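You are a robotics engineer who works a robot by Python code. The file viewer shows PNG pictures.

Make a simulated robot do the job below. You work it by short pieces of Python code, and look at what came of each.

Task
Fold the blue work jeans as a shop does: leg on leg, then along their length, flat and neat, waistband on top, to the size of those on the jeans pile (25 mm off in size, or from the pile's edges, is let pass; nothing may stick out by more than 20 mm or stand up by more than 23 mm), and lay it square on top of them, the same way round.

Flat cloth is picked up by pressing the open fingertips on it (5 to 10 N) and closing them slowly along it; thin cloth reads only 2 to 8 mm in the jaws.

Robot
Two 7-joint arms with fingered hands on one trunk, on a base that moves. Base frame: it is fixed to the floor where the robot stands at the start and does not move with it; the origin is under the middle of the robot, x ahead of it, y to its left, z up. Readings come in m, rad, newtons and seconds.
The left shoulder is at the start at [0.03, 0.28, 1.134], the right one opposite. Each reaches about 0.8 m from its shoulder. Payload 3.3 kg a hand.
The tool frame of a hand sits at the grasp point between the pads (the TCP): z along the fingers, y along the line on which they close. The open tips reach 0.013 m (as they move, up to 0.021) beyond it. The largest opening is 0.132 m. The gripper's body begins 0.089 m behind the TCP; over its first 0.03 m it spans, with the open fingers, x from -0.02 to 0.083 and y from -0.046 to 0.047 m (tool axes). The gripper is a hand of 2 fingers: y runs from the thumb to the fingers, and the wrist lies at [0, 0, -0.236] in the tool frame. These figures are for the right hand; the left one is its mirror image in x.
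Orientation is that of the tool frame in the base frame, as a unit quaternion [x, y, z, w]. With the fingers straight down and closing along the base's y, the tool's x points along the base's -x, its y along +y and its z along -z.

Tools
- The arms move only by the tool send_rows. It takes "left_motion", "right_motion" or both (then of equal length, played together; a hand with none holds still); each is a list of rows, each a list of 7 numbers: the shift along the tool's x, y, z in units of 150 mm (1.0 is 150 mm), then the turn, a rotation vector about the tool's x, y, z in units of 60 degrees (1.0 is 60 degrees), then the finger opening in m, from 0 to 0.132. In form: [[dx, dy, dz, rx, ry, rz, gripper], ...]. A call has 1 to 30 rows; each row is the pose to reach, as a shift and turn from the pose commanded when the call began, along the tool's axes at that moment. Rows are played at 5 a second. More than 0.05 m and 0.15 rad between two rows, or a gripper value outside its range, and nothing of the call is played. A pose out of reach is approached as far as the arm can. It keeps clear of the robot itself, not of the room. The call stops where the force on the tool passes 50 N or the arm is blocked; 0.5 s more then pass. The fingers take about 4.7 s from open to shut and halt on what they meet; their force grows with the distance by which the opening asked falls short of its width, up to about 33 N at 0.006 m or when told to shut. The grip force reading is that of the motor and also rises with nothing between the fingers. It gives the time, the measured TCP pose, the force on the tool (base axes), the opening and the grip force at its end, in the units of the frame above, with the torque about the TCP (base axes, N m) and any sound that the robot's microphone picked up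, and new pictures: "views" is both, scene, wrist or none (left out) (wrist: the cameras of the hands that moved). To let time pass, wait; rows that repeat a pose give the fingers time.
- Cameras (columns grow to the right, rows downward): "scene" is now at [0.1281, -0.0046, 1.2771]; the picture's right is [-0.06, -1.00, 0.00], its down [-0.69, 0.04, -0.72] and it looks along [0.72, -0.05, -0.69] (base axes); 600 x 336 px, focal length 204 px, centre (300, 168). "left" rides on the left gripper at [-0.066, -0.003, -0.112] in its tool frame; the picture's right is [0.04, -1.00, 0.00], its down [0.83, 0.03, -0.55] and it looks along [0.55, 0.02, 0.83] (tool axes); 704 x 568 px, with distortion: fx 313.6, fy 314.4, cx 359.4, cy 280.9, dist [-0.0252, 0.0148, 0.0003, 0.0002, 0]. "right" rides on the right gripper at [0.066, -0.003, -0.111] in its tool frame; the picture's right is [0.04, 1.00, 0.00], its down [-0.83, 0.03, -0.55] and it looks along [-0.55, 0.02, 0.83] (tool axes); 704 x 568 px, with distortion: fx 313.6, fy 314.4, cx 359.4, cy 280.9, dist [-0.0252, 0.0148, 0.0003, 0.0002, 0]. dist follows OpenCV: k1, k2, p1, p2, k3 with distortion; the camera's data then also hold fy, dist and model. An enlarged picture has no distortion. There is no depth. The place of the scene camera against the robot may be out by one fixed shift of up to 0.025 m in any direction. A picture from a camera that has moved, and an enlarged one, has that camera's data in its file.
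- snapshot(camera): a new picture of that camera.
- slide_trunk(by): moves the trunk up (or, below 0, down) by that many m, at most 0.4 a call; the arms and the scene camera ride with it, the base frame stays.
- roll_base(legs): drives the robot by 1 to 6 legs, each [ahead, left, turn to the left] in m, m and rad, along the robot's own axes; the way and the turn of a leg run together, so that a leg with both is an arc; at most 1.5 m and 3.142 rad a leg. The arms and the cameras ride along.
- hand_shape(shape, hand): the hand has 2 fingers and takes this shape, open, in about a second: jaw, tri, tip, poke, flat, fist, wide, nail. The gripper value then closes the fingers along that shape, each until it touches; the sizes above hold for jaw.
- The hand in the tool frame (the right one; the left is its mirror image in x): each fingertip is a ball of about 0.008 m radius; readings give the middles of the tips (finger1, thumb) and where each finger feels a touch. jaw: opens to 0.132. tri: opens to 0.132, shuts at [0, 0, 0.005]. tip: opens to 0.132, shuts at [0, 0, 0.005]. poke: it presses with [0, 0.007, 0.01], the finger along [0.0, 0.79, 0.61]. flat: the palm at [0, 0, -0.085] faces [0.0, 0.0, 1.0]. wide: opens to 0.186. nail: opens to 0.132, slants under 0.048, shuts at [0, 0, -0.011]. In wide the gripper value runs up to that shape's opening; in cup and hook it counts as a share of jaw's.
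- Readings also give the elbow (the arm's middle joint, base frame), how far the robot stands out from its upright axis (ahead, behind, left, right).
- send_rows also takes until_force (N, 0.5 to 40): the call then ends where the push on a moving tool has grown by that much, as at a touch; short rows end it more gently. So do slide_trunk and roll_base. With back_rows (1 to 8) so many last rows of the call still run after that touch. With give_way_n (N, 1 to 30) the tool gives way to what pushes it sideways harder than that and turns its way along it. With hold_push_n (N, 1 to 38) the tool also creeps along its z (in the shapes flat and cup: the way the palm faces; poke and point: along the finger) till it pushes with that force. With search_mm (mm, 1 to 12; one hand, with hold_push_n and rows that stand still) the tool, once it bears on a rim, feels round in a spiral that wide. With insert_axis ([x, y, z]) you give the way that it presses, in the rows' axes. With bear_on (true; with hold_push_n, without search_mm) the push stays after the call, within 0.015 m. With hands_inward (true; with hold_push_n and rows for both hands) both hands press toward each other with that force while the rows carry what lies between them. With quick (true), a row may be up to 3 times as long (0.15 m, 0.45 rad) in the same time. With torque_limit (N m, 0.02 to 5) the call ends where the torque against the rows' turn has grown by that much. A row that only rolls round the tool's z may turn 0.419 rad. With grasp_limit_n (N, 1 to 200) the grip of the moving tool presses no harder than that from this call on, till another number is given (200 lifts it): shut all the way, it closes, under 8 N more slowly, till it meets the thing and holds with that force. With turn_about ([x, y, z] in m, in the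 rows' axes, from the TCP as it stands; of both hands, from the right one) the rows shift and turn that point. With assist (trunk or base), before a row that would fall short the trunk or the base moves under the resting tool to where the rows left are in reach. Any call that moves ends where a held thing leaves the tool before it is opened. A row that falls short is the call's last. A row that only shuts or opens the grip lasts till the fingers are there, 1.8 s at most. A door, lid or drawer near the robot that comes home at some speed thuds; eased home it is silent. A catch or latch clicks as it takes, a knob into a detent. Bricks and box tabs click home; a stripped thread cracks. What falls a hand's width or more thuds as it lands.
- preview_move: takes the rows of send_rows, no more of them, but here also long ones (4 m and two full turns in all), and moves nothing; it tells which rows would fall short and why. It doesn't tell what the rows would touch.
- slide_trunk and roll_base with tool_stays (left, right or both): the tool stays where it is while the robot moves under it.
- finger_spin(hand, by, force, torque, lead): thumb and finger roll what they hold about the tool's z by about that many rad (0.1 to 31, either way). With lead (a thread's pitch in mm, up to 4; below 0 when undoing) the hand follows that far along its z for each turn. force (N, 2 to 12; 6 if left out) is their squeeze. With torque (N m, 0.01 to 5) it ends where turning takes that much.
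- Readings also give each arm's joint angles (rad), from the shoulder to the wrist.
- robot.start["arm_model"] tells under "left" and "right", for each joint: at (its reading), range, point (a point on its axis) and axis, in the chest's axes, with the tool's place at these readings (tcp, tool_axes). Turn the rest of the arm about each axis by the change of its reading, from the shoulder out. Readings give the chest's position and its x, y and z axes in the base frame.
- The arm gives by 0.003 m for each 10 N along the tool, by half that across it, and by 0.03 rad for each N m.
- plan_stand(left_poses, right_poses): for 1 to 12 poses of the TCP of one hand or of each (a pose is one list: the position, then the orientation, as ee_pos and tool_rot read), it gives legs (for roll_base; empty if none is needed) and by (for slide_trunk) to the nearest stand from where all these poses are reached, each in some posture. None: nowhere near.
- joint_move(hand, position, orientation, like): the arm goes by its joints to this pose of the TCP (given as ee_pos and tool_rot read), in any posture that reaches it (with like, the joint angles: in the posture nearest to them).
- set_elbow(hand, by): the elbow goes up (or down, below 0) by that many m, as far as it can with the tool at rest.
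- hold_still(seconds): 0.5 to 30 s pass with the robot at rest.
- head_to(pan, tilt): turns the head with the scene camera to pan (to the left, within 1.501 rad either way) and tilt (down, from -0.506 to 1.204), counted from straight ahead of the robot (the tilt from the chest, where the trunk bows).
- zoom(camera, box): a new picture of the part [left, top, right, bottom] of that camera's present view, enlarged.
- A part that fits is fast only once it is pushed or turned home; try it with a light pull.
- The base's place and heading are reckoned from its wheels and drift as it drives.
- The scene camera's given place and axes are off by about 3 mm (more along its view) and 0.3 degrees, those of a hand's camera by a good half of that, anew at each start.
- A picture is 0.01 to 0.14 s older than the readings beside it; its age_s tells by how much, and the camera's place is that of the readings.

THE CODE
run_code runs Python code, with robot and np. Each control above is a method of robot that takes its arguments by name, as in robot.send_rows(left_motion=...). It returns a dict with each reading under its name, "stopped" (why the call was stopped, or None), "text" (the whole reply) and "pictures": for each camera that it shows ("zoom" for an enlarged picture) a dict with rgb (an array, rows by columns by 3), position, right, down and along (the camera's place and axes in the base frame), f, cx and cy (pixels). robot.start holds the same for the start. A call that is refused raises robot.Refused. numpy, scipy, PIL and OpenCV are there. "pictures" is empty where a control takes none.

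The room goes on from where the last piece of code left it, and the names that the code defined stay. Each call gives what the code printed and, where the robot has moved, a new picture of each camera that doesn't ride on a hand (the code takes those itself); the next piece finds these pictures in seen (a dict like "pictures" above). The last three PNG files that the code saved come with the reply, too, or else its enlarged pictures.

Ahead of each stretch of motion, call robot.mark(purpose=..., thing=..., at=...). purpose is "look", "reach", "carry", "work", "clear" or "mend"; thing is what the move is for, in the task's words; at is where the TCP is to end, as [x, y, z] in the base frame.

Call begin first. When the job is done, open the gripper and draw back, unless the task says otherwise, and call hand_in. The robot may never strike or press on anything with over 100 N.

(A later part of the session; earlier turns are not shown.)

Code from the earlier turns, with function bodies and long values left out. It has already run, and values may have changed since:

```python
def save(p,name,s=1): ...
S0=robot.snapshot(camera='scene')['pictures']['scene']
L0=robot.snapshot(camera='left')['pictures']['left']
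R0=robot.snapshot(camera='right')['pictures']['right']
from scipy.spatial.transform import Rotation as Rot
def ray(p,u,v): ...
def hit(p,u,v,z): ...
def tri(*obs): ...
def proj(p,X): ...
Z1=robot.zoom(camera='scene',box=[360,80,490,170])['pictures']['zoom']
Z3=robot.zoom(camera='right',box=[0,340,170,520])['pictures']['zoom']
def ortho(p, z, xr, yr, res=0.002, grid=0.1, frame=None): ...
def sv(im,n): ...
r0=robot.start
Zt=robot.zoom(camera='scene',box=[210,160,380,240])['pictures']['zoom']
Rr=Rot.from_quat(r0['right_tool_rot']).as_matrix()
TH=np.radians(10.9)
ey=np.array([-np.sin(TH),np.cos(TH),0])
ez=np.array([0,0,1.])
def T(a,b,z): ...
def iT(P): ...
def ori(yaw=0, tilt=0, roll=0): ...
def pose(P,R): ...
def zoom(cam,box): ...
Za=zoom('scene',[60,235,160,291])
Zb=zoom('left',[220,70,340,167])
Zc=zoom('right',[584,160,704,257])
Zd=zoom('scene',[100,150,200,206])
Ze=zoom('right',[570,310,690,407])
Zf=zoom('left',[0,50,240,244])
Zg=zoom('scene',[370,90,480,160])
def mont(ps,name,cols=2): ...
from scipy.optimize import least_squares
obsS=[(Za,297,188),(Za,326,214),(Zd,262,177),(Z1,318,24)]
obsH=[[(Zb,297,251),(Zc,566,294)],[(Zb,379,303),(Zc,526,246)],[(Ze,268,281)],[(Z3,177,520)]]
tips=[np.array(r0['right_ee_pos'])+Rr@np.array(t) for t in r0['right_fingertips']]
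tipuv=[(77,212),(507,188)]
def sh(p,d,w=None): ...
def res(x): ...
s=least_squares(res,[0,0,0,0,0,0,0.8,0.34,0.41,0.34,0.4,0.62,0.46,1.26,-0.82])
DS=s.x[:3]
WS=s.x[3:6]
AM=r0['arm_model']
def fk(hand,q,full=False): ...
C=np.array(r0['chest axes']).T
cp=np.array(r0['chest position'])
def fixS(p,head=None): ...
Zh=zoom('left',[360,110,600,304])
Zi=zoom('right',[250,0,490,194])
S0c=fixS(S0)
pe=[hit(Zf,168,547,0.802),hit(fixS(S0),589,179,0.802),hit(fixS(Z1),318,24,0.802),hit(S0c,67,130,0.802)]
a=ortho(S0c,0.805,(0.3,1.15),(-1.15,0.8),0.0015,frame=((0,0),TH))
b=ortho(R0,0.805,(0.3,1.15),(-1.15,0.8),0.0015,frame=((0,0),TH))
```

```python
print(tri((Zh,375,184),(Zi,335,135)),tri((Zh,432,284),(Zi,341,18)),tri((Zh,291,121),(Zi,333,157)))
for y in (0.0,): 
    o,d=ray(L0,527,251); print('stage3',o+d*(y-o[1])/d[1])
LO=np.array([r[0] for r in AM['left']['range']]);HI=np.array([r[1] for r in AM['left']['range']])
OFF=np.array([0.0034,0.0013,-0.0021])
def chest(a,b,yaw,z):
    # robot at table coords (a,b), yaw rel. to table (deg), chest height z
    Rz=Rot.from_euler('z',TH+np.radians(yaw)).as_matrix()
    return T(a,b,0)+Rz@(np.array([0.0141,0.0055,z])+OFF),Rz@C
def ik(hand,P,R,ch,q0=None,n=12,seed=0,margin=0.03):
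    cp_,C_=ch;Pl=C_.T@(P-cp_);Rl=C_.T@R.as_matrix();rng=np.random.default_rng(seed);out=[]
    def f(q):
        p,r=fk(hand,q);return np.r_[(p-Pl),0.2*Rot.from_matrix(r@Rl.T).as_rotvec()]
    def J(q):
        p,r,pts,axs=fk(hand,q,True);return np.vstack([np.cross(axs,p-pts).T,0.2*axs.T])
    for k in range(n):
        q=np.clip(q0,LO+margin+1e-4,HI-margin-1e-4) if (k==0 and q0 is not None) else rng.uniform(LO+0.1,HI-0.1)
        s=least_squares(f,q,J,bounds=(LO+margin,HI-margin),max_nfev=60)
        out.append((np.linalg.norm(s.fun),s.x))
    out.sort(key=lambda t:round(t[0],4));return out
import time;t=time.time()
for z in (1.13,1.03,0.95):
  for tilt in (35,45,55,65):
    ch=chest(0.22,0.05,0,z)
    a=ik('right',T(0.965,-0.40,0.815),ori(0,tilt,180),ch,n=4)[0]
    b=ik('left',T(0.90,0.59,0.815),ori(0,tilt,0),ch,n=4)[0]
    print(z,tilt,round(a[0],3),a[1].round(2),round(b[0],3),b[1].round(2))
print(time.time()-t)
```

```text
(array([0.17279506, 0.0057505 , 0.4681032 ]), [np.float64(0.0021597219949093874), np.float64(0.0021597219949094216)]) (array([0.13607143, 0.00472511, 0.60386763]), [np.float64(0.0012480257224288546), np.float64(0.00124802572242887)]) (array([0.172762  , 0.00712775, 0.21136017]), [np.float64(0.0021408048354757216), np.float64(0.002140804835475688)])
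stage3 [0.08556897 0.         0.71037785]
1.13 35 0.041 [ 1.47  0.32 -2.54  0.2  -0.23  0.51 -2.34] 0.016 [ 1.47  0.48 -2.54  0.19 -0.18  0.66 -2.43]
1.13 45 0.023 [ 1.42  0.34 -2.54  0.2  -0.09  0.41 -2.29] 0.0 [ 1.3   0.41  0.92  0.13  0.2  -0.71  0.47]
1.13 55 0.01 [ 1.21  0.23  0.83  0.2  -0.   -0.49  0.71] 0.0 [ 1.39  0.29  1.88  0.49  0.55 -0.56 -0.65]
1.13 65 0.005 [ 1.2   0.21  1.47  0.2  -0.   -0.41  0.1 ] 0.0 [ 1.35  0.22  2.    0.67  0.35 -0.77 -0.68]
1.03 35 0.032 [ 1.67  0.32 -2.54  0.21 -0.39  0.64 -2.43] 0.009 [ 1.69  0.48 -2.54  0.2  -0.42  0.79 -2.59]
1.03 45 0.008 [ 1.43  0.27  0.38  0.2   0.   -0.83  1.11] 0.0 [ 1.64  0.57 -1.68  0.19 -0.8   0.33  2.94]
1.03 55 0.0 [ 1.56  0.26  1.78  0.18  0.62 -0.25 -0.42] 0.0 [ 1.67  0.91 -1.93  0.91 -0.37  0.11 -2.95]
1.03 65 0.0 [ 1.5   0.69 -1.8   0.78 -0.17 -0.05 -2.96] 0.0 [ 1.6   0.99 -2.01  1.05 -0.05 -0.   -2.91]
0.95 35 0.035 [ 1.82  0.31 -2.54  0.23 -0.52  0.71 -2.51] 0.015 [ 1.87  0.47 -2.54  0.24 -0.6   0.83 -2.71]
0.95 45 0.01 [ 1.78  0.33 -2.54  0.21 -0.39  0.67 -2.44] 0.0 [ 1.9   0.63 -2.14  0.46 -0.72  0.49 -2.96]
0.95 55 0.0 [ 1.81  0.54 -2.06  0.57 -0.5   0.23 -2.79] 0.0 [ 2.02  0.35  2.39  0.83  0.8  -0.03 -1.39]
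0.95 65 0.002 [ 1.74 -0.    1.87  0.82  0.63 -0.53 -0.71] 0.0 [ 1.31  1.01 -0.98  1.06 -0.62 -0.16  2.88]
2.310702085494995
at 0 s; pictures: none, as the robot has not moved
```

```python
print('legs',iT(hit(R0,578,103,0.0)).round(3),iT(hit(R0,122,181,0.0)).round(3),iT(hit(S0c,443,265,0)).round(3))
print('base front',hit(Zi,330,272,0.2).round(3),'base left',hit(Zh,52,250,0.2).round(3))
qup=np.array([1.5,0.35,-2.3,0.4,-0.3,0.4,-2.5])
for (a,b,z) in [(0.225,0.03,1.08),(0.225,0.0,1.08),(0.225,0.03,1.05),(0.225,0.06,1.08)]:
    ch=chest(a,b,0,z)
    for h,P,yaws,roll in(('right',(0.965,-0.39),(0,-10),180),('left',(0.915,0.55),(0,10,20),0)):
        s=''
        for yaw in yaws:
            for tilt in range(30,75,3):
                e,q=ik(h,T(*P,0.81),ori(yaw,tilt,roll),ch,qup,n=1)[0]
                if e<5e-4: break
            s+=f' yaw{yaw}: tilt {tilt} e={e:.4f} q={q.round(2)}\n'
        print((a,b,z),h,'\n'+s,end='')
```

```text
legs [ 0.401  0.665 -0.   ] [ 0.413 -0.985  0.   ] [ 0.392 -0.986 -0.   ]
base front [0.261 0.008 0.2  ] base left [0.039 0.262 0.2  ]
(0.225, 0.03, 1.08) right 
 yaw0: tilt 72 e=0.0178 q=[ 1.22  0.35 -2.54  0.06  0.37  0.08 -2.16]
 yaw-10: tilt 48 e=0.0000 q=[ 1.58  0.3  -2.36  0.38 -0.4   0.21 -2.36]
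(0.225, 0.03, 1.08) left 
 yaw0: tilt 66 e=0.0000 q=[ 1.57  0.8  -2.42  0.9   0.27 -0.06 -2.59]
 yaw10: tilt 45 e=0.0000 q=[ 1.74  0.58 -2.53  0.72 -0.27  0.21 -2.33]
 yaw20: tilt 42 e=0.0000 q=[ 1.72  0.47 -2.53  0.6  -0.45  0.23 -2.19]
(0.225, 0.0, 1.08) right 
 yaw0: tilt 51 e=0.0000 q=[ 1.62  0.43 -2.27  0.63 -0.28  0.11 -2.52]
 yaw-10: tilt 45 e=0.0000 q=[ 1.55  0.18 -2.48  0.22 -0.44  0.36 -2.25]
(0.225, 0.0, 1.08) left 
 yaw0: tilt 60 e=0.0000 q=[ 1.52  0.81 -2.19  0.72  0.05  0.17 -2.72]
 yaw10: tilt 57 e=0.0000 q=[ 1.68  0.73 -2.49  0.85 -0.04 -0.04 -2.41]
 yaw20: tilt 48 e=0.0000 q=[ 1.71  0.57 -2.52  0.7  -0.33  0.09 -2.21]
(0.225, 0.03, 1.05) right 
 yaw0: tilt 48 e=0.0004 q=[ 1.64  0.39 -2.31  0.43 -0.35  0.34 -2.54]
 yaw-10: tilt 45 e=0.0002 q=[ 1.6   0.23 -2.54  0.21 -0.41  0.44 -2.25]
(0.225, 0.03, 1.05) left 
 yaw0: tilt 54 e=0.0000 q=[ 1.75  0.78 -2.34  0.89 -0.14  0.14 -2.64]
 yaw10: tilt 39 e=0.0000 q=[ 1.73  0.48 -2.52  0.45 -0.44  0.49 -2.39]
 yaw20: tilt 39 e=0.0002 q=[ 1.73  0.41 -2.52  0.43 -0.55  0.41 -2.25]
(0.225, 0.06, 1.08) right 
 yaw0: tilt 63 e=0.0000 q=[ 1.52  0.56 -2.36  0.64  0.09  0.02 -2.5 ]
 yaw-10: tilt 51 e=0.0003 q=[ 1.55  0.38 -2.28  0.39 -0.34  0.16 -2.45]
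(0.225, 0.06, 1.08) left 
 yaw0: tilt 51 e=0.0000 q=[ 1.71  0.72 -2.33  0.9  -0.18  0.09 -2.61]
 yaw10: tilt 48 e=0.0000 q=[ 1.73  0.66 -2.29  0.91 -0.38 -0.03 -2.47]
 yaw20: tilt 45 e=0.0000 q=[ 1.79  0.48 -2.54  0.83 -0.45  0.03 -2.11]
at 0 s; pictures: none, as the robot has not moved
```

```python
from scipy.spatial.transform import Slerp
ST=dict(r0)   # latest readings
def upd(r):
    for k,v in r.items():
        if k not in('pictures','text'): ST[k]=v
    return r
def cur(h): return np.array(ST[h+'_ee_pos'],float),Rot.from_quat(ST[h+'_tool_rot'])
def to_rows(h,poses,ref=None):
    P0,R0_=ref if ref is not None else cur(h);rows=[];prev=np.zeros(3)
    for P,R,g in poses:
        d=R0_.inv().apply(np.asarray(P)-P0);w=(R0_.inv()*R).as_rotvec();n=np.linalg.norm(w)
        if n>1e-6:
            w2=w*(1-2*np.pi/n)
            if np.linalg.norm(w2-prev)<np.linalg.norm(w-prev): w=w2
        prev=w;rows.append([*map(float,d/0.15),*map(float,w/np.radians(60)),float(np.clip(g,0,0.132))])
    return rows
def steps(poses,ref):
    Ps=[ref[0]]+[p[0] for p in poses];Rs=[ref[1]]+[p[1] for p in poses]
    return max(np.linalg.norm(Ps[i+1]-Ps[i]) for i in range(len(poses))),max((Rs[i].inv()*Rs[i+1]).magnitude() for i in range(len(poses)))
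def ease(n,k=0.5):
    s=np.arange(1,n+1)/n;return (1-k)*s+k*(0.5-0.5*np.cos(np.pi*s))
def show(r=None):
    for h in('left','right'):
        P,R=cur(h);print(h,'T',iT(P).round(4),'F',np.round(ST[h+'_force'],1),'gap',ST[h+'_finger_gap'],'gf',ST[h+'_finger_force'],'q',ST[h+'_joint angles'],'elb',iT(np.array(ST[h+'_elbow'])).round(3))
    x,y,hd=ST['robot x, y, heading'];print('t',ST['t'],'base T',iT(np.array([x,y,0]))[:2].round(4),'yaw',round(np.degrees(hd-TH),2),'chest',ST['chest position'],'stopped',ST['stopped'])
N=27;ss=ease(N,0.25);dT=-np.degrees(TH)
PL,RL=cur('left');PR,RR=cur('right')
gl=np.array([0.55,0.50,1.04]);gr=np.array([0.58,-0.40,1.04])
pl=[(PL+(gl-PL)*s,ori(dT+15*s,45*s,0),0.132+(0.055-0.132)*s) for s in ss]
pr=[(PR+(gr-PR)*s,ori(dT-10*s,45*s,-180*s),0.132+(0.055-0.132)*s) for s in ss]
print(steps(pl,cur('left')),steps(pr,cur('right')))
rl,rr=to_rows('left',pl),to_rows('right',pr)
print(np.round(rr[-3:],2))
print(robot.preview_move(left_motion=rl,right_motion=rr)['text'])
```

```text
(np.float64(0.01342588071110112), 0.035030840363603336) (np.float64(0.02111179477956696), 0.13043971045066965)
[[-1.86 -2.51  0.24  0.99 -0.01 -2.5   0.06]
 [-1.92 -2.59  0.25  1.04  0.04 -2.57  0.06]
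 [-1.97 -2.66  0.26  1.09  0.09 -2.63  0.05]]
every row is in reach
left fingertips at the last pose, as now bent (base frame): [[0.533, 0.571, 1.038], [0.572, 0.427, 1.038]]
right fingertips at the last pose, as now bent (base frame): [[0.569, -0.475, 1.038], [0.595, -0.329, 1.038]]
at 0 s; pictures: scene
```

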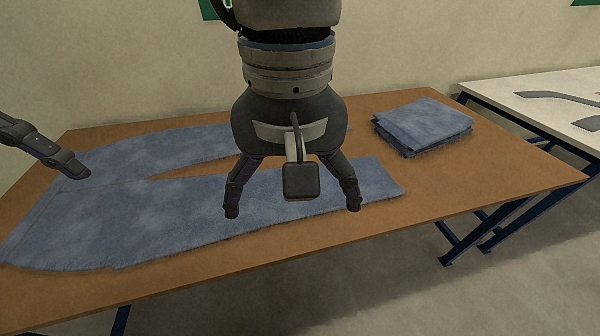

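```python
robot.mark(purpose='reach',thing='far leg of the blue work jeans',at=list(map(float,T(0.965,-0.39,0.81))))
r=upd(robot.send_rows(left_motion=rl,right_motion=rr,views='both'));show()
Rc0=np.array([S0['right'],S0['down'],S0['along']]).T;WC=Rc0.T@WS
def fixS(p):
    hd=ST['robot x, y, heading'][2];Rc=np.array([p['right'],p['down'],p['along']]).T
    return sh(p,Rot.from_euler('z',hd).apply(DS),Rc@WC)
S1=fixS(r['pictures']['scene']);L1=r['pictures']['left'];R1=r['pictures']['right']
sv(ortho(S1,0.805,(0.3,1.15),(-1.15,0.8),0.0015,frame=((0,0),TH)),'o1.png');mont([L1,R1],'m1.png')
```

```text
left T [0.6334 0.3853 1.0415] F [-0.1 -0.4 -0.1] gap 0.0545 gf 0.0 q [2.429, 1.054, -2.201, 1.653, -1.082, -0.175, -2.36] elb [0.25  0.483 1.242]
right T [ 0.4921 -0.5034  1.0408] F [0.4 0.4 1. ] gap 0.0552 gf 0.0 q [2.354, 0.834, -2.173, 1.688, -1.033, -0.178, -2.169] elb [ 0.104 -0.509  1.266]
t 6.6 base T [-0.0021 -0.0036] yaw -10.9 chest [0.0136, 0.0003, 1.1344] stopped None
at 7 s; pictures: scene, o1.png, m1.png
```

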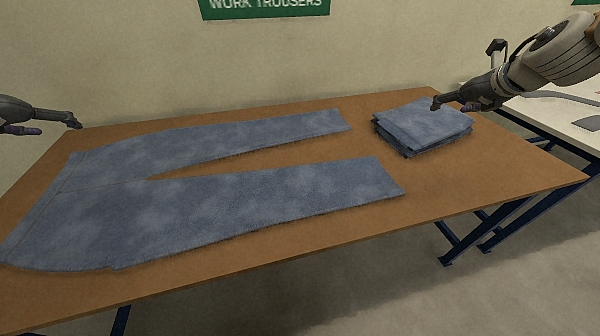

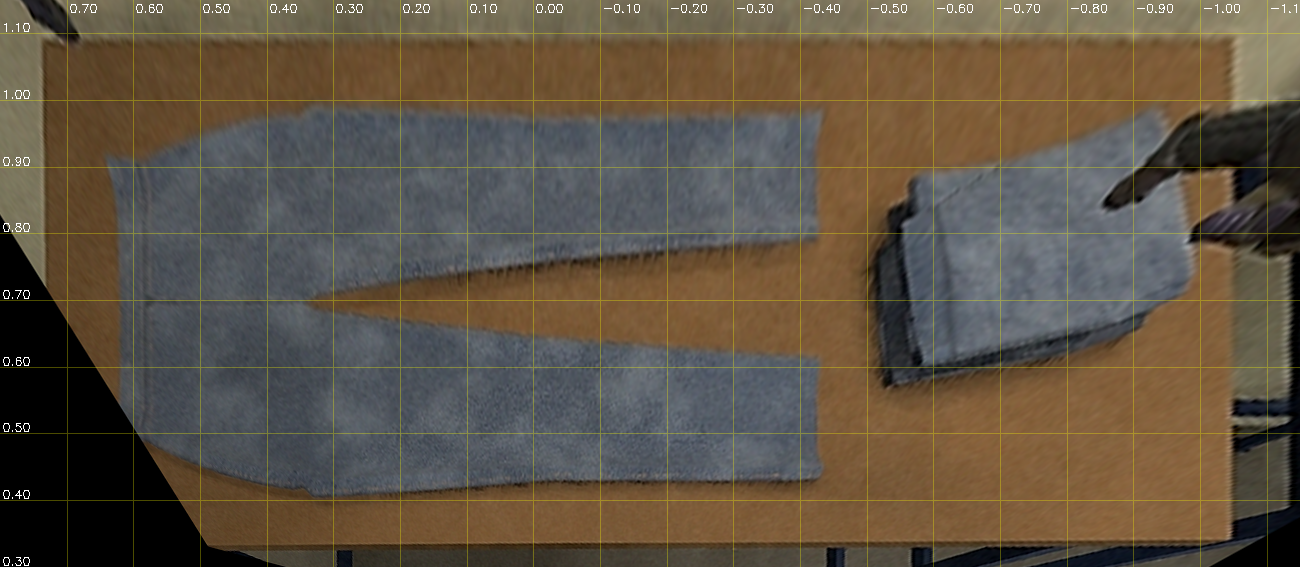

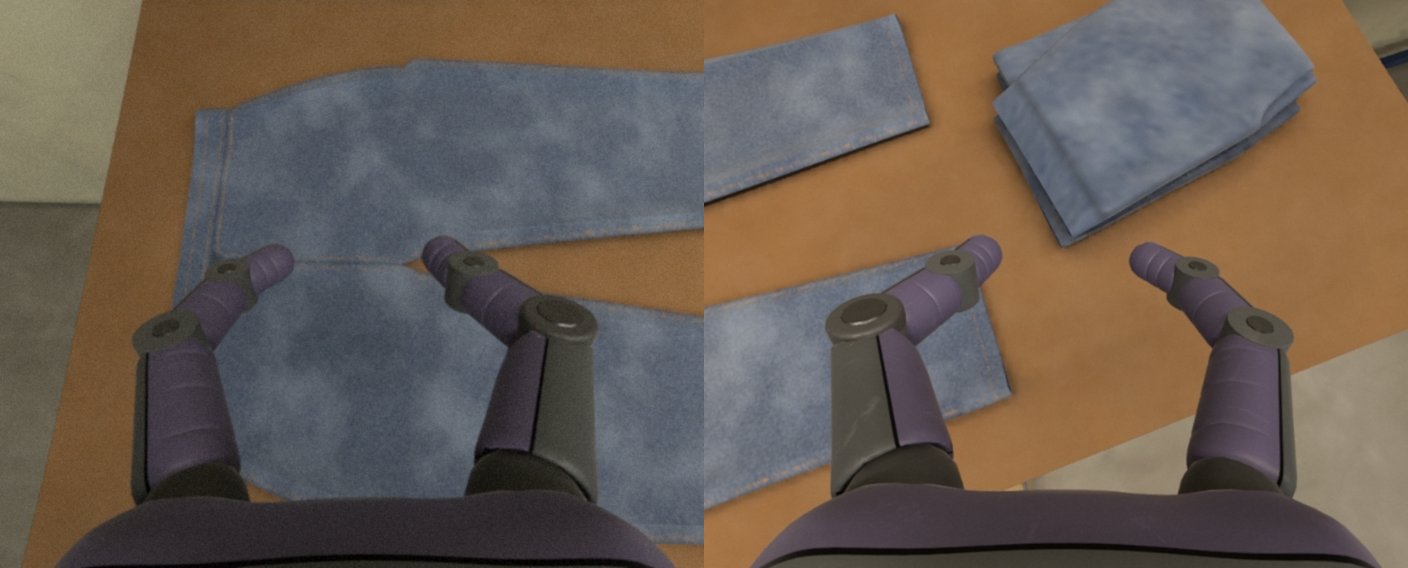

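```python
Zp=zoom('right',[275,0,625,282]);Zp2=zoom('right',[280,30,430,151]);Zp3=zoom('right',[500,20,650,141]);Zp4=zoom('right',[290,140,440,261])
mont([Zp,Zp2,Zp3,Zp4],'m1.png')
a=ortho(R1,0.805,(0.3,1.15),(-1.15,0.8),0.0015,frame=((0,0),TH));b=ortho(L1,0.805,(0.3,1.15),(-1.15,0.8),0.0015,frame=((0,0),TH))
mont([a,b],'o1.png',1)
```

```text
at 7 s; pictures: m1.png, o1.png
```

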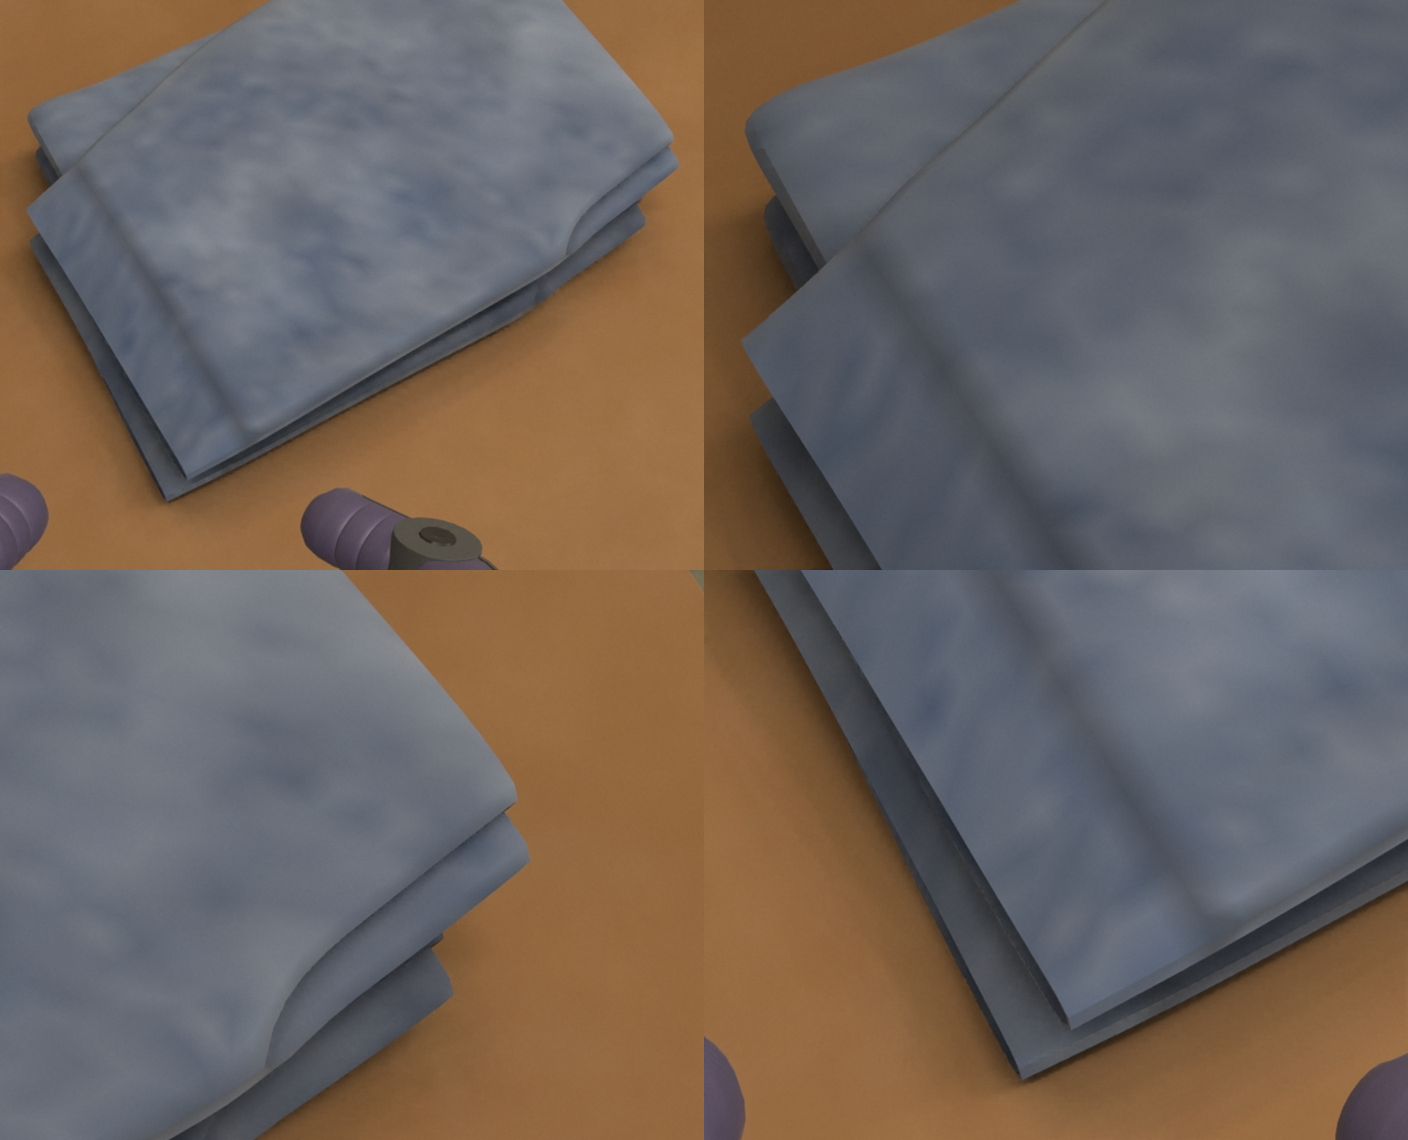

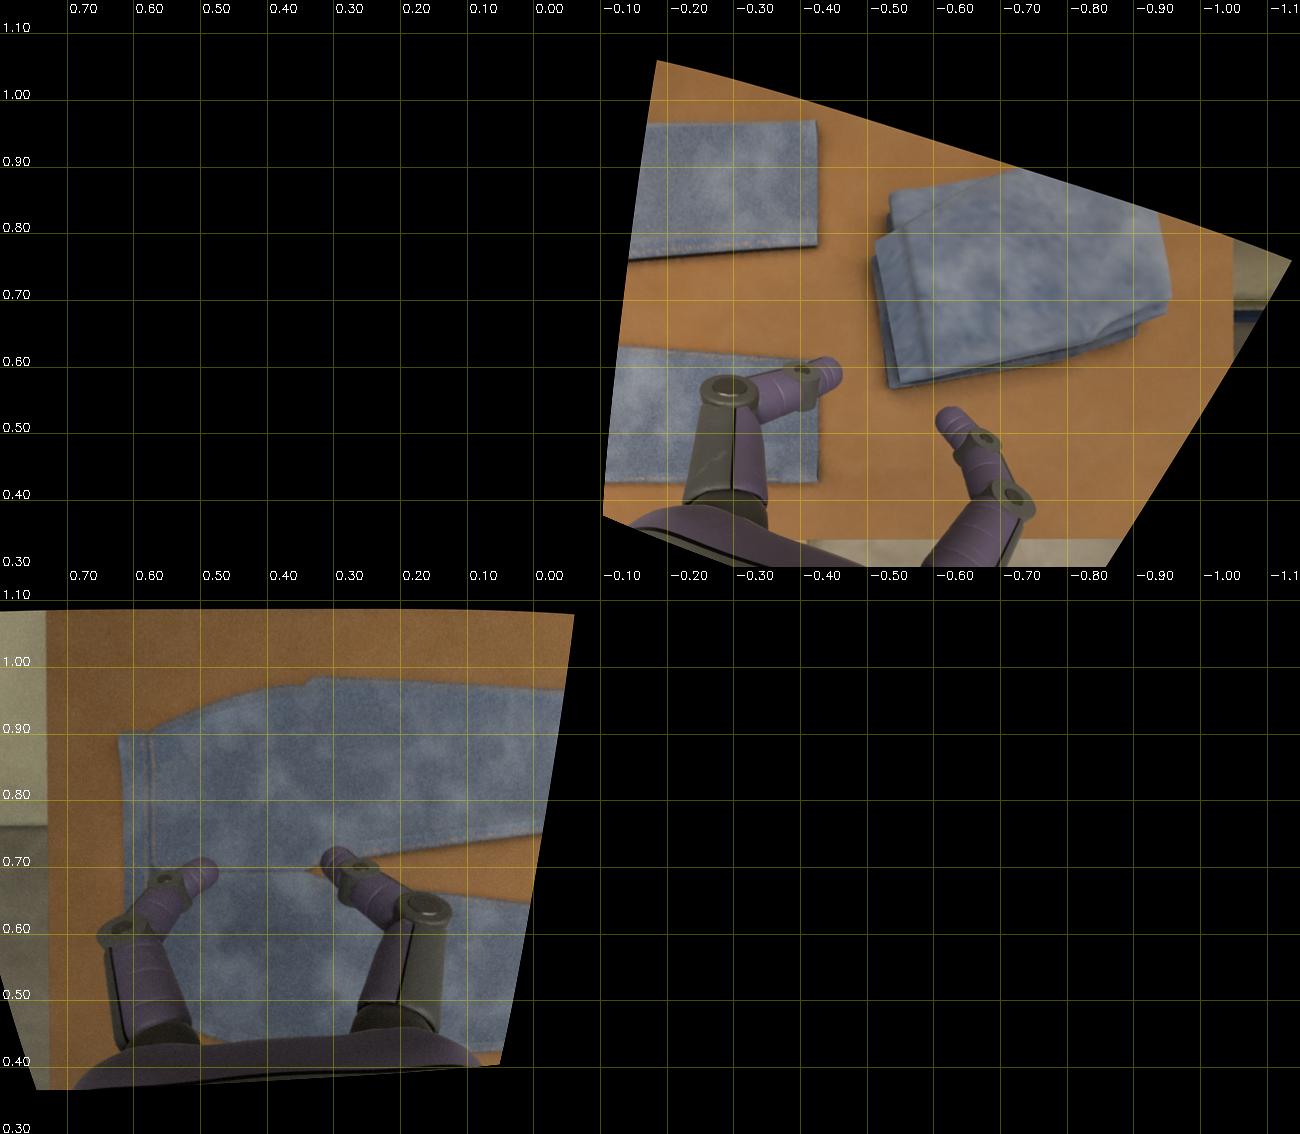

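```python
Zgc=sh(Zg,DS,WS)
pts={'top waist near':((Zgc,245,295),(Zp4,368,456)),
'top waist far':((Zgc,69,158),(Zp2,39,343)),
'top fold2 far':((Zgc,47,120),(Zp2,43,125)),
'top right near up':((Zgc,530,139),(Zp3,516,230)),
'top right near low':((Zgc,542,153),(Zp3,529,289)),
'top crotch':((Zgc,485,193),(Zp3,267,497)),
'bot waist near':((Zgc,216,327),(Zp4,318,507)),
'bot waist far':((Zgc,55,185),(Zp2,46,415)),
'bot right near low':((Zgc,532,191),(Zp3,452,423))}
PP={}
for k,v in pts.items():
    X,e=tri(*v);PP[k]=iT(X);print(k,iT(X).round(4),np.round(e,4))
for z in (0.84,0.85,0.86): print('far right',iT(hit(Zgc,297,30,z)).round(3))
sv(ortho(Zgc,0.85,(0.5,1.0),(-1.0,-0.45),0.0007,0.05,frame=((0,0),TH)),'o1.png')
sv(ortho(R1,0.85,(0.5,1.0),(-1.0,-0.45),0.0007,0.05,frame=((0,0),TH)),'o2.png')
```

```text
top waist near [ 0.5683 -0.5435  0.8352] [0.0014 0.0014]
top waist far [ 0.7563 -0.5081  0.8421] [0.0017 0.0017]
top fold2 far [ 0.828  -0.5292  0.8354] [0.0021 0.0021]
top right near up [ 0.6693 -0.8885  0.8544] [0.0022 0.0022]
top right near low [ 0.6554 -0.8901  0.8488] [0.002 0.002]
top crotch [ 0.6234 -0.8018  0.8443] [0.001 0.001]
bot waist near [ 0.5685 -0.5315  0.8071] [0.0015 0.0015]
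bot waist far [ 0.7596 -0.505   0.8138] [0.002 0.002]
bot right near low [ 0.6389 -0.8808  0.8235] [0.002 0.002]
far right [ 0.925 -0.866  0.84 ]
far right [ 0.908 -0.847  0.85 ]
far right [ 0.89  -0.828  0.86 ]
at 7 s; pictures: o1.png, o2.png
```

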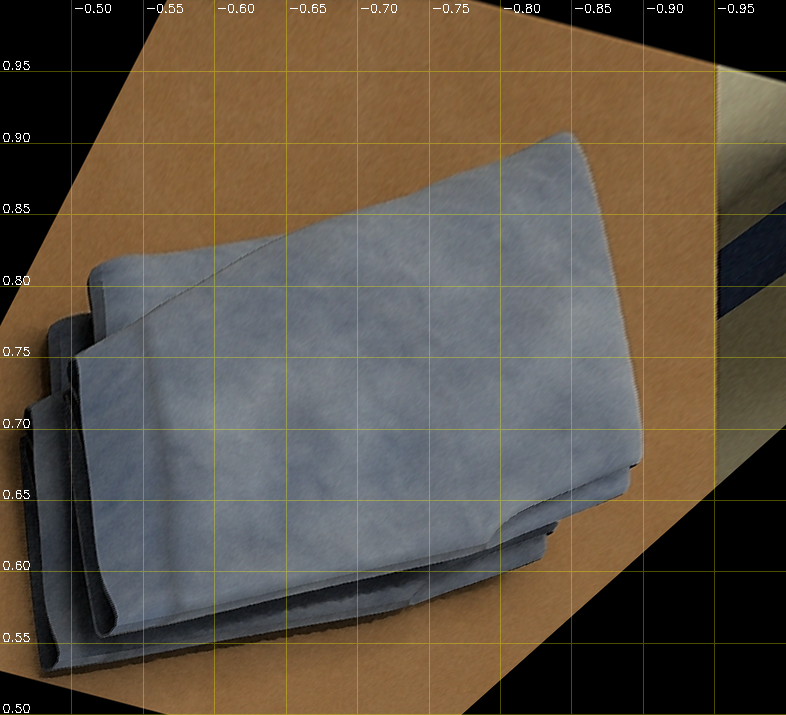

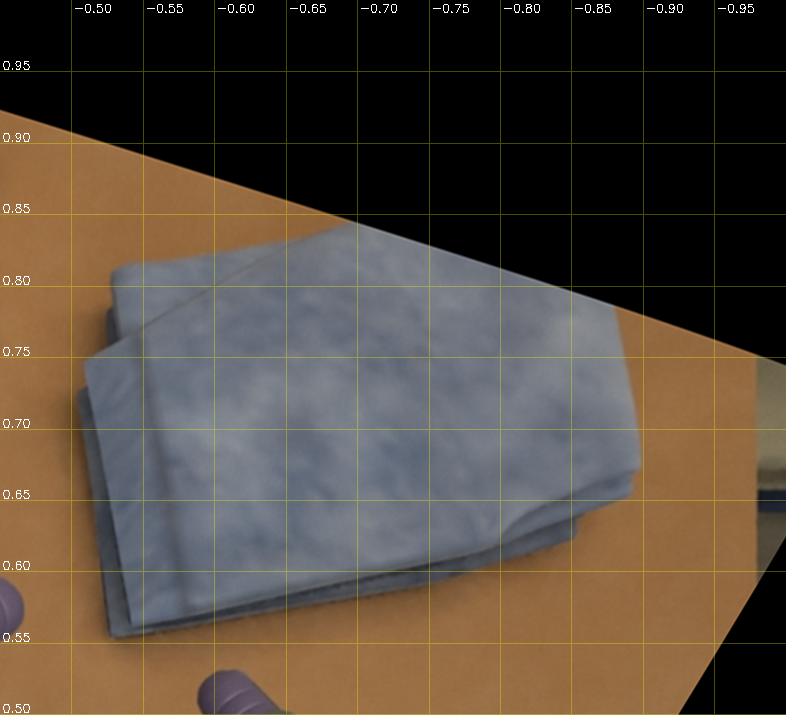

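```python
def leg_to(a,b,yaw):
    x,y,hd=ST['robot x, y, heading'];G=T(a,b,0);dth=TH+np.radians(yaw)-hd
    d=Rot.from_euler('z',-(hd+dth/2)).apply([G[0]-x,G[1]-y,0])/np.sinc(dth/2/np.pi)
    return [float(d[0]),float(d[1]),float(dth)]
lg=leg_to(0.22,0.02,0);print(lg)
r=upd(robot.roll_base(legs=[lg]));show();print(r['text'][:300])
```

```text
[0.2192004227875885, 0.044621203998193276, 0.19024088846738194]
left T [0.7679 0.5269 1.0409] F [ 0.  -0.1 -0.4] gap 0.0545 gf 0.1 q [2.428, 1.059, -2.201, 1.66, -1.077, -0.182, -2.36] elb [0.371 0.549 1.241]
right T [ 0.8049 -0.3722  1.0404] F [0.2 0.5 0.6] gap 0.0554 gf 0.1 q [2.353, 0.831, -2.173, 1.682, -1.033, -0.176, -2.171] elb [ 0.424 -0.454  1.266]
t 9.2 base T [0.223  0.0225] yaw 0.56 chest [0.2273, 0.0689, 1.1344] stopped None
t: 9.2
left_ee_pos: [0.6544, 0.6626, 1.0409]
left_tool_rot: [-0.21, 0.9, 0.086, 0.373]
left_force: [0.0, -0.1, -0.4]
left_wrist_torque: [0.04, -0.06, 0.02]
left_finger_gap: 0.0545
left_finger_force: 0.1
left_shape: jaw
left_fingertips: [[0.0007, 0.0365, 0.0047], [0.0001, -0.0362, 0.0043]]
left_joint
at 9 s; pictures: scene
```

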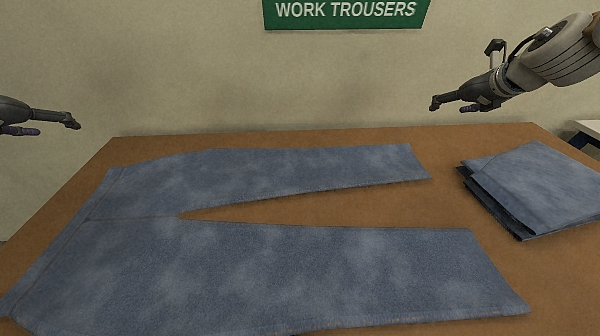

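```python
r=upd(robot.slide_trunk(by=-0.07));show()
r=upd(robot.head_to(pan=0.1,tilt=0.95))
S2=fixS(r['pictures']['scene'])
def snap(c):
    p=robot.snapshot(camera=c)['pictures'][c];return fixS(p) if c=='scene' else p
def oT(p,z,ar,br,res=0.0015,grid=0.1): return ortho(p,z,ar,br,res,grid,frame=((0,0),TH))
L2=snap('left');R2=snap('right')
mont([oT(L2,0.805,(0.6,1.1),(0.25,0.75),0.0008,0.05),oT(R2,0.805,(0.6,1.1),(-0.6,-0.1),0.0008,0.05)],'o1.png')
sv(oT(S2,0.805,(0.3,1.15),(-1.0,0.8)),'o2.png')
```

```text
left T [0.767  0.527  0.9722] F [-0.2 -0.4 -0.1] gap 0.0545 gf 0.2 q [1.955, 1.136, -1.405, 1.621, -1.401, -0.363, -2.487] elb [0.394 0.558 1.113]
right T [ 0.8045 -0.3724  0.9712] F [0.  0.6 0.8] gap 0.0554 gf 0.0 q [2.03, 0.922, -1.562, 1.656, -1.358, -0.354, -2.293] elb [ 0.446 -0.469  1.138]
t 10.6 base T [0.2229 0.0225] yaw 0.44 chest [0.2335, 0.07, 1.0644] stopped None
at 12 s; pictures: scene, o1.png, o2.png
```

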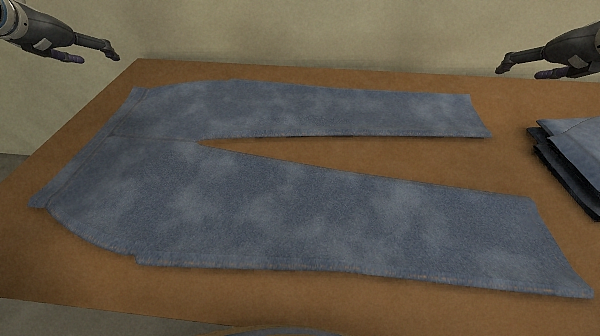

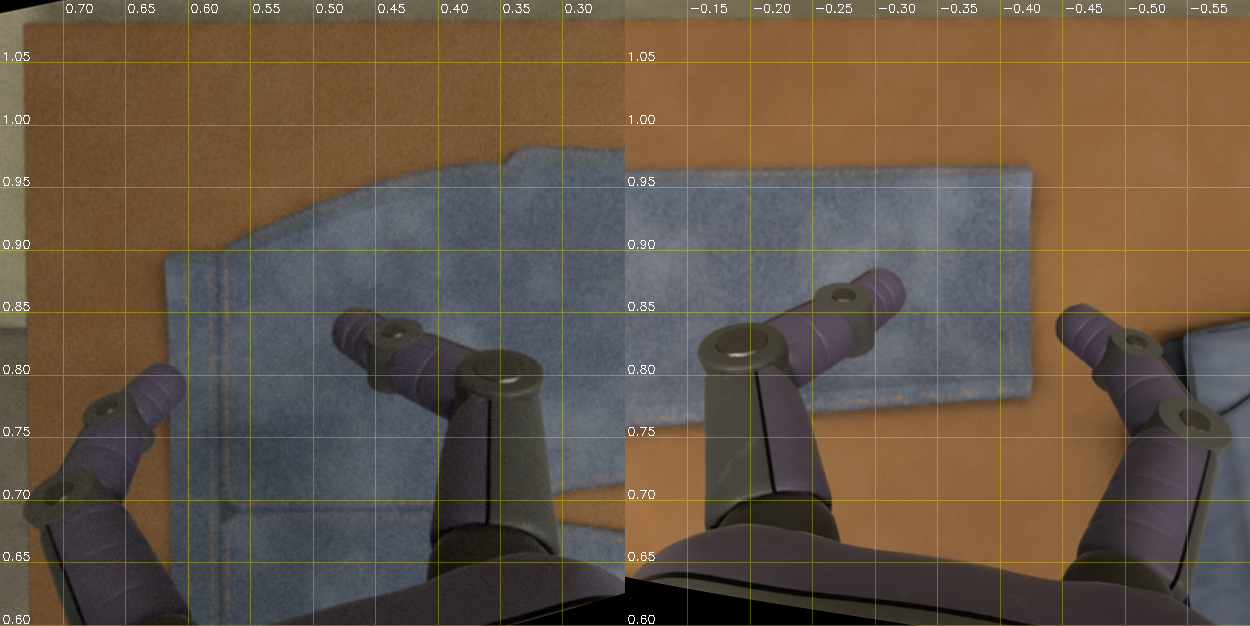

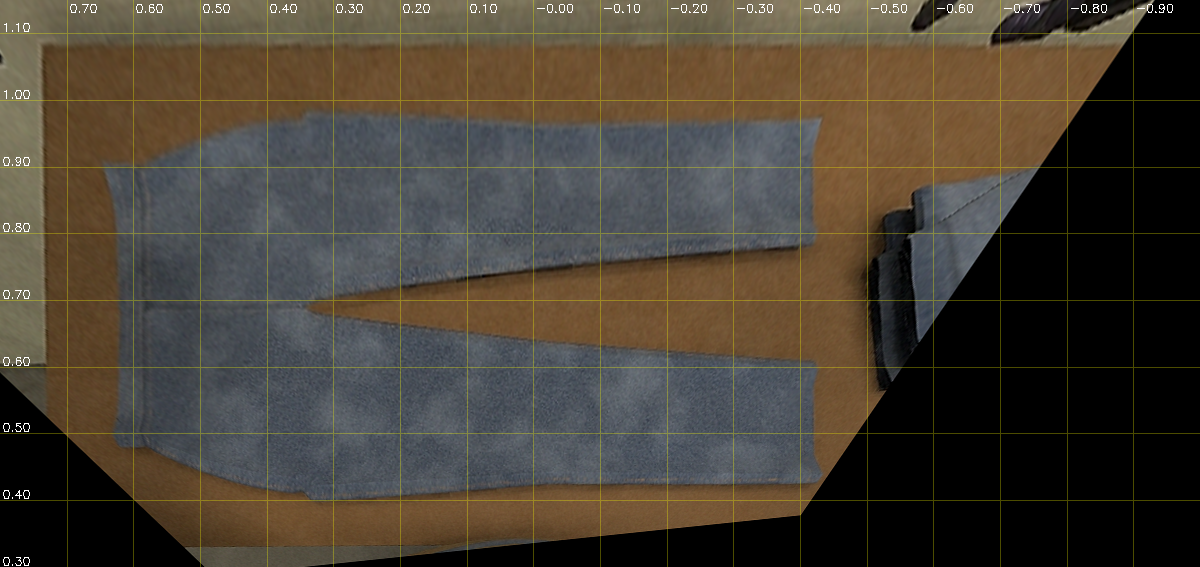

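```python
def lin(h,P,R,g,n,k=0.5,ref=None,g0=None,arc=0.0):
    P0,R0_=ref if ref is not None else cur(h);sl=Slerp([0,1],Rot.concatenate([R0_,R]))
    g0=g if g0 is None else g0
    return [(P0+(P-P0)*s+ez*arc*4*s*(1-s),sl(min(s,1)),g0+(g-g0)*s) for s in ease(n,k)]
def go(L=None,R=None,preview=False,refL=None,refR=None,**kw):
    a={}
    if L is not None:a['left_motion']=to_rows('left',L,refL)
    if R is not None:a['right_motion']=to_rows('right',R,refR)
    if preview:
        t=robot.preview_move(**a)['text'];print(t);return t
    r=upd(robot.send_rows(**a,**kw));show();return r
GL=T(0.893,0.553,0.816);GR=T(0.948,-0.378,0.816)
for tl,tr in((38,42),(42,45),(45,48)):
    print(tl,tr);go(lin('left',GL-0.006*ez,ori(15,tl,0),0.055,10),lin('right',GR-0.006*ez,ori(-10,tr,180),0.055,10),preview=True)
```

```text
38 42
every row is in reach
left fingertips at the last pose, as now bent (base frame): [[0.76, 0.746, 0.807], [0.791, 0.681, 0.807]]
right fingertips at the last pose, as now bent (base frame): [[1.006, -0.227, 0.807], [1.005, -0.156, 0.807]]
42 45
every row is in reach
left fingertips at the last pose, as now bent (base frame): [[0.76, 0.746, 0.807], [0.792, 0.682, 0.807]]
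right fingertips at the last pose, as now bent (base frame): [[1.007, -0.227, 0.807], [1.005, -0.156, 0.807]]
45 48
every row is in reach
left fingertips at the last pose, as now bent (base frame): [[0.76, 0.746, 0.807], [0.792, 0.682, 0.807]]
right fingertips at the last pose, as now bent (base frame): [[1.007, -0.227, 0.807], [1.006, -0.156, 0.807]]
at 12 s; pictures: scene
```

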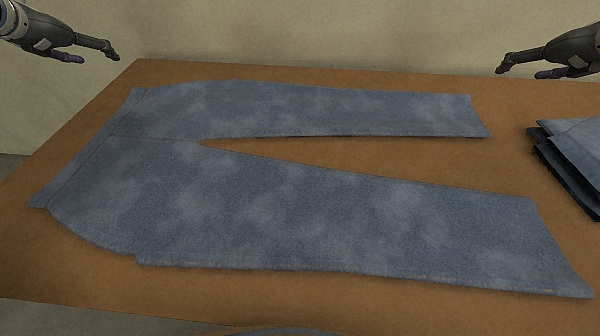

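```python
OL=ori(15,42,0);OR=ori(-10,47,180)
robot.mark(purpose='reach',thing='far leg of the blue work jeans, at waist and hem',at=list(map(float,GR)))
r=go(lin('left',GL+0.016*ez,OL,0.055,10,0.8,arc=0.015),lin('right',GR+0.016*ez,OR,0.055,10,0.8,arc=0.015),views='wrist')
L3=r['pictures']['left'];R3=r['pictures']['right']
mont([L3,R3],'m1.png')
mont([oT(L3,0.805,(0.8,1.0),(0.45,0.67),0.0004,0.02),oT(R3,0.805,(0.82,1.02),(-0.48,-0.26),0.0004,0.02)],'o1.png')
```

```text
left T [0.8937 0.5533 0.8326] F [-0.1 -0.3 -0.1] gap 0.0545 gf 0.0 q [1.696, 0.733, -1.719, 0.754, -0.799, -0.098, -2.864] elb [0.49  0.48  1.072]
right T [ 0.9488 -0.3788  0.8326] F [0.3 0.6 0.7] gap 0.0554 gf 0.0 q [1.679, 0.529, -1.775, 0.785, -0.707, -0.209, -2.721] elb [ 0.527 -0.377  1.067]
t 14.9 base T [0.2229 0.0225] yaw 0.44 chest [0.2349, 0.0704, 1.0654] stopped None
at 15 s; pictures: scene, m1.png, o1.png
```

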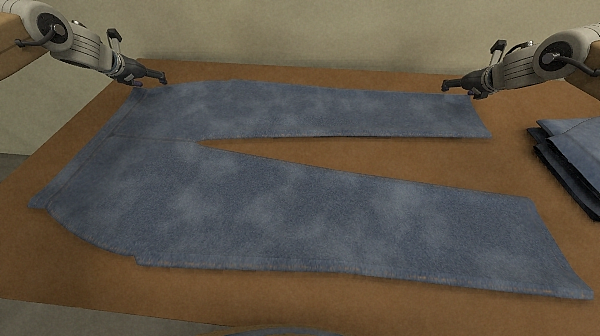

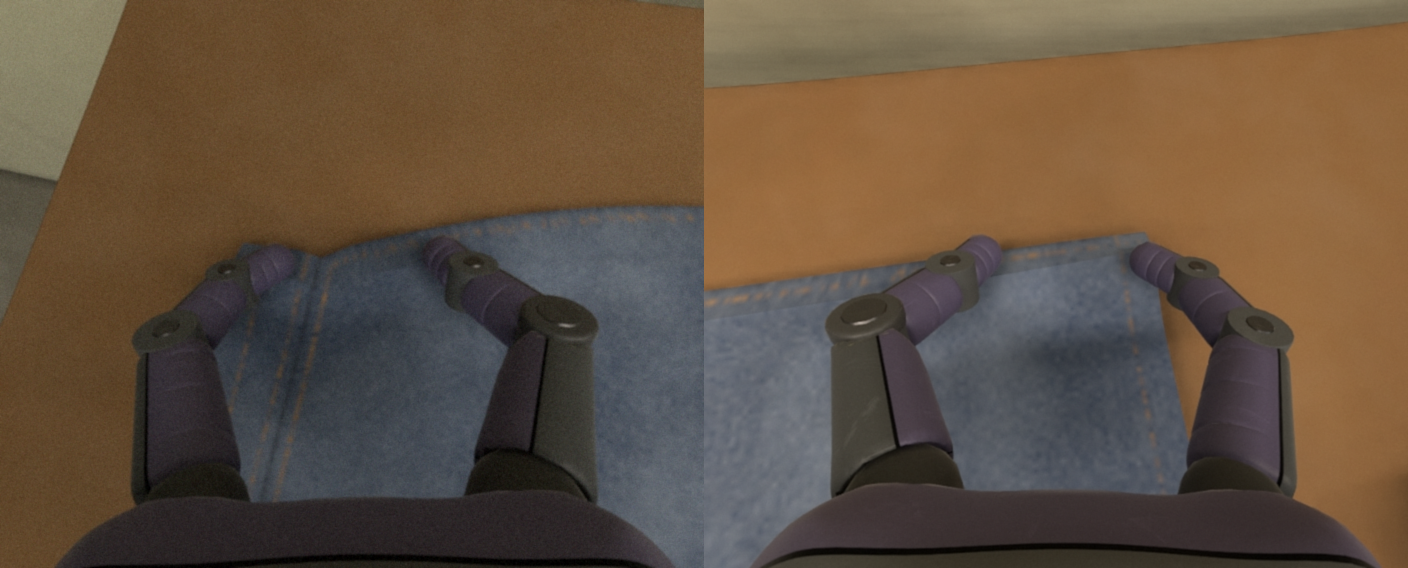

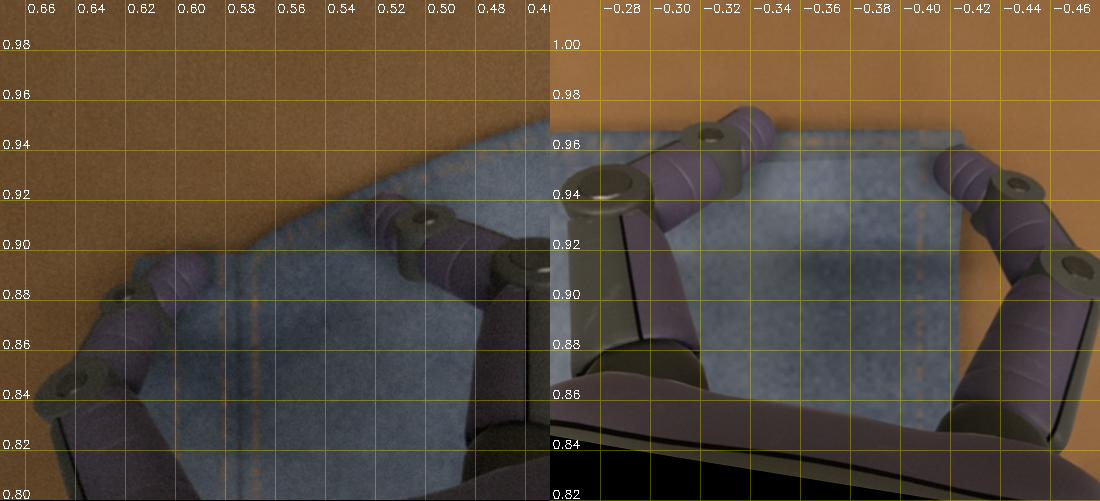

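```python
GR=T(0.944,-0.374,0.816)
r=go(lin('left',GL-0.004*ez,OL,0.055,7,0),lin('right',GR-0.004*ez,OR,0.055,7,0),until_force=4)
print(r['text'])
```

```text
left T [0.8935 0.5529 0.8159] F [0.2 0.5 1.3] gap 0.0559 gf 0.1 q [1.663, 0.716, -1.728, 0.73, -0.773, -0.096, -2.868] elb [0.493 0.476 1.064]
right T [ 0.945  -0.3747  0.8155] F [0.  0.5 1.2] gap 0.0554 gf 0.1 q [1.648, 0.539, -1.78, 0.82, -0.675, -0.237, -2.705] elb [ 0.526 -0.379  1.058]
t 17.0 base T [0.2229 0.0225] yaw 0.44 chest [0.2347, 0.0702, 1.0653] stopped stopped in row 7 (left hand): the force on the tool changed by as much as was asked; the commanded pose now lies on the row's line, as far along as the tool got
t: 17.0
left_ee_pos: [0.7728, 0.7119, 0.8159]
left_tool_rot: [-0.207, 0.911, 0.083, 0.348]
left_force: [0.2, 0.5, 1.3]
left_wrist_torque: [0.01, 0.03, 0.01]
left_finger_gap: 0.0559
left_finger_force: 0.1
left_shape: jaw
left_fingertips: [[0.0007, 0.0365, 0.0047], [0.0, -0.0364, 0.0035]]
left_joint angles: [1.663, 0.716, -1.728, 0.73, -0.773, -0.096, -2.868]
left_elbow: [0.394, 0.561, 1.064]
right_ee_pos: [0.9988, -0.1892, 0.8155]
right_tool_rot: [0.917, 0.008, 0.399, -0.003]
right_force: [0.0, 0.5, 1.2]
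right_wrist_torque: [-0.06, 0.1, -0.08]
right_finger_gap: 0.0554
right_finger_force: 0.1
right_shape: jaw
right_fingertips: [[0.0, 0.0356, 0.0052], [0.0001, -0.0356, 0.0054]]
right_joint angles: [1.648, 0.539, -1.78, 0.82, -0.675, -0.237, -2.705]
right_elbow: [0.588, -0.273, 1.058]
left joints allow a turn about the tool's z of: [0.698, -6.283]
right joints allow a turn about the tool's z of: [6.283, -0.873]
trunk travel left (down, up): [-0.347, 0.414]
robot x, y, heading: [0.2146, 0.0642, 0.198]
stands out: [0.74, 0.29, 0.59, 0.47]
chest position: [0.2347, 0.0702, 1.0653]
chest axes: [[0.9771, 0.1961, -0.083], [-0.1968, 0.9804, -0.0004], [0.0813, 0.0167, 0.9965]]
head pan, tilt: [0.098, 0.949]
stopped in row 7 (left hand): the force on the tool changed by as much as was asked; the commanded pose now lies on the row's line, as far along as the tool got
at 17 s; pictures: scene
```

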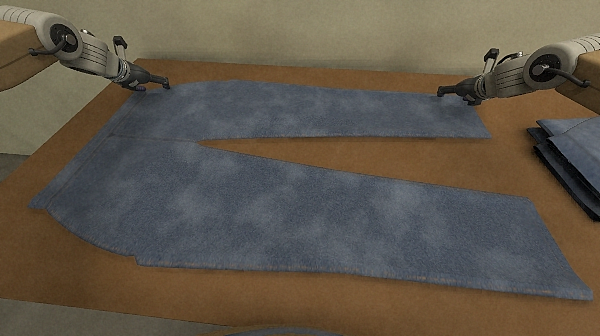

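```python
def pinch(h,g0,shift,F=7,nstill=5,nclose=12,nend=2,**kw):
    P,R=cur(h);ax=R.inv().apply(-ez)
    ps=[(P,R,g0)]*nstill+[(P+np.asarray(shift)*s,R,g0*(1-s)) for s in np.arange(1,nclose+1)/nclose]+[(P+np.asarray(shift),R,0)]*nend
    return go(**{('L' if h=='left' else 'R'):ps},hold_push_n=F,insert_axis=list(map(float,ax)),views='wrist',**kw)
robot.mark(purpose='work',thing='pinch the far leg of the jeans at the hem',at=list(map(float,GR+0.022*ey)))
yR=OR.apply([0,1,0]);yR=yR*np.sign(yR@ey)
r=pinch('right',0.055,0.022*yR)
print(r['text']);save(r['pictures']['right'],'r.png')
```

```text
left T [0.8932 0.5527 0.8161] F [-0.4  0.3  1.9] gap 0.055 gf 0.0 q [1.662, 0.714, -1.73, 0.724, -0.773, -0.093, -2.868] elb [0.493 0.475 1.064]
right T [ 0.9489 -0.3531  0.8119] F [-0.1 -1.3  6.7] gap 0.0159 gf 32.9 q [1.635, 0.487, -1.778, 0.801, -0.677, -0.265, -2.681] elb [ 0.531 -0.366  1.055]
t 20.9 base T [0.2229 0.0225] yaw 0.44 chest [0.2339, 0.0702, 1.0654] stopped None
t: 20.9
left_ee_pos: [0.7726, 0.7116, 0.8161]
left_tool_rot: [-0.207, 0.911, 0.083, 0.348]
left_force: [-0.4, 0.3, 1.9]
left_mean force: [-0.03, 0.39, 1.54]
left_wrist_torque: [0.02, 0.04, 0.01]
left_finger_gap: 0.055
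left_finger_force: 0.0
left_shape: jaw
left_fingertips: [[0.0004, 0.0353, 0.0063], [0.0, -0.0364, 0.0035]]
left_joint angles: [1.662, 0.714, -1.73, 0.724, -0.773, -0.093, -2.868]
left_elbow: [0.394, 0.56, 1.064]
right_ee_pos: [0.9985, -0.1673, 0.8119]
right_tool_rot: [0.916, 0.007, 0.401, -0.003]
right_force: [-0.1, -1.3, 6.7]
right_mean force: [0.0, -1.4, 7.07]
right_wrist_torque: [-0.04, 0.11, -0.05]
right_finger_gap: 0.0159
right_finger_force: 32.9
right_shape: jaw
right_fingertips: [[-0.0001, 0.0078, 0.0012], [0.0, -0.0084, 0.0013]]
right_joint angles: [1.635, 0.487, -1.778, 0.801, -0.677, -0.265, -2.681]
right_elbow: [0.591, -0.259, 1.055]
right joints allow a turn about the tool's z of: [6.283, -0.873]
trunk travel left (down, up): [-0.347, 0.414]
robot x, y, heading: [0.2146, 0.0642, 0.198]
stands out: [0.74, 0.29, 0.58, 0.46]
chest position: [0.2339, 0.0702, 1.0654]
chest axes: [[0.9771, 0.196, -0.0822], [-0.1967, 0.9805, -0.0005], [0.0805, 0.0167, 0.9966]]
head pan, tilt: [0.098, 0.949]
at 21 s; pictures: scene, r.png
```

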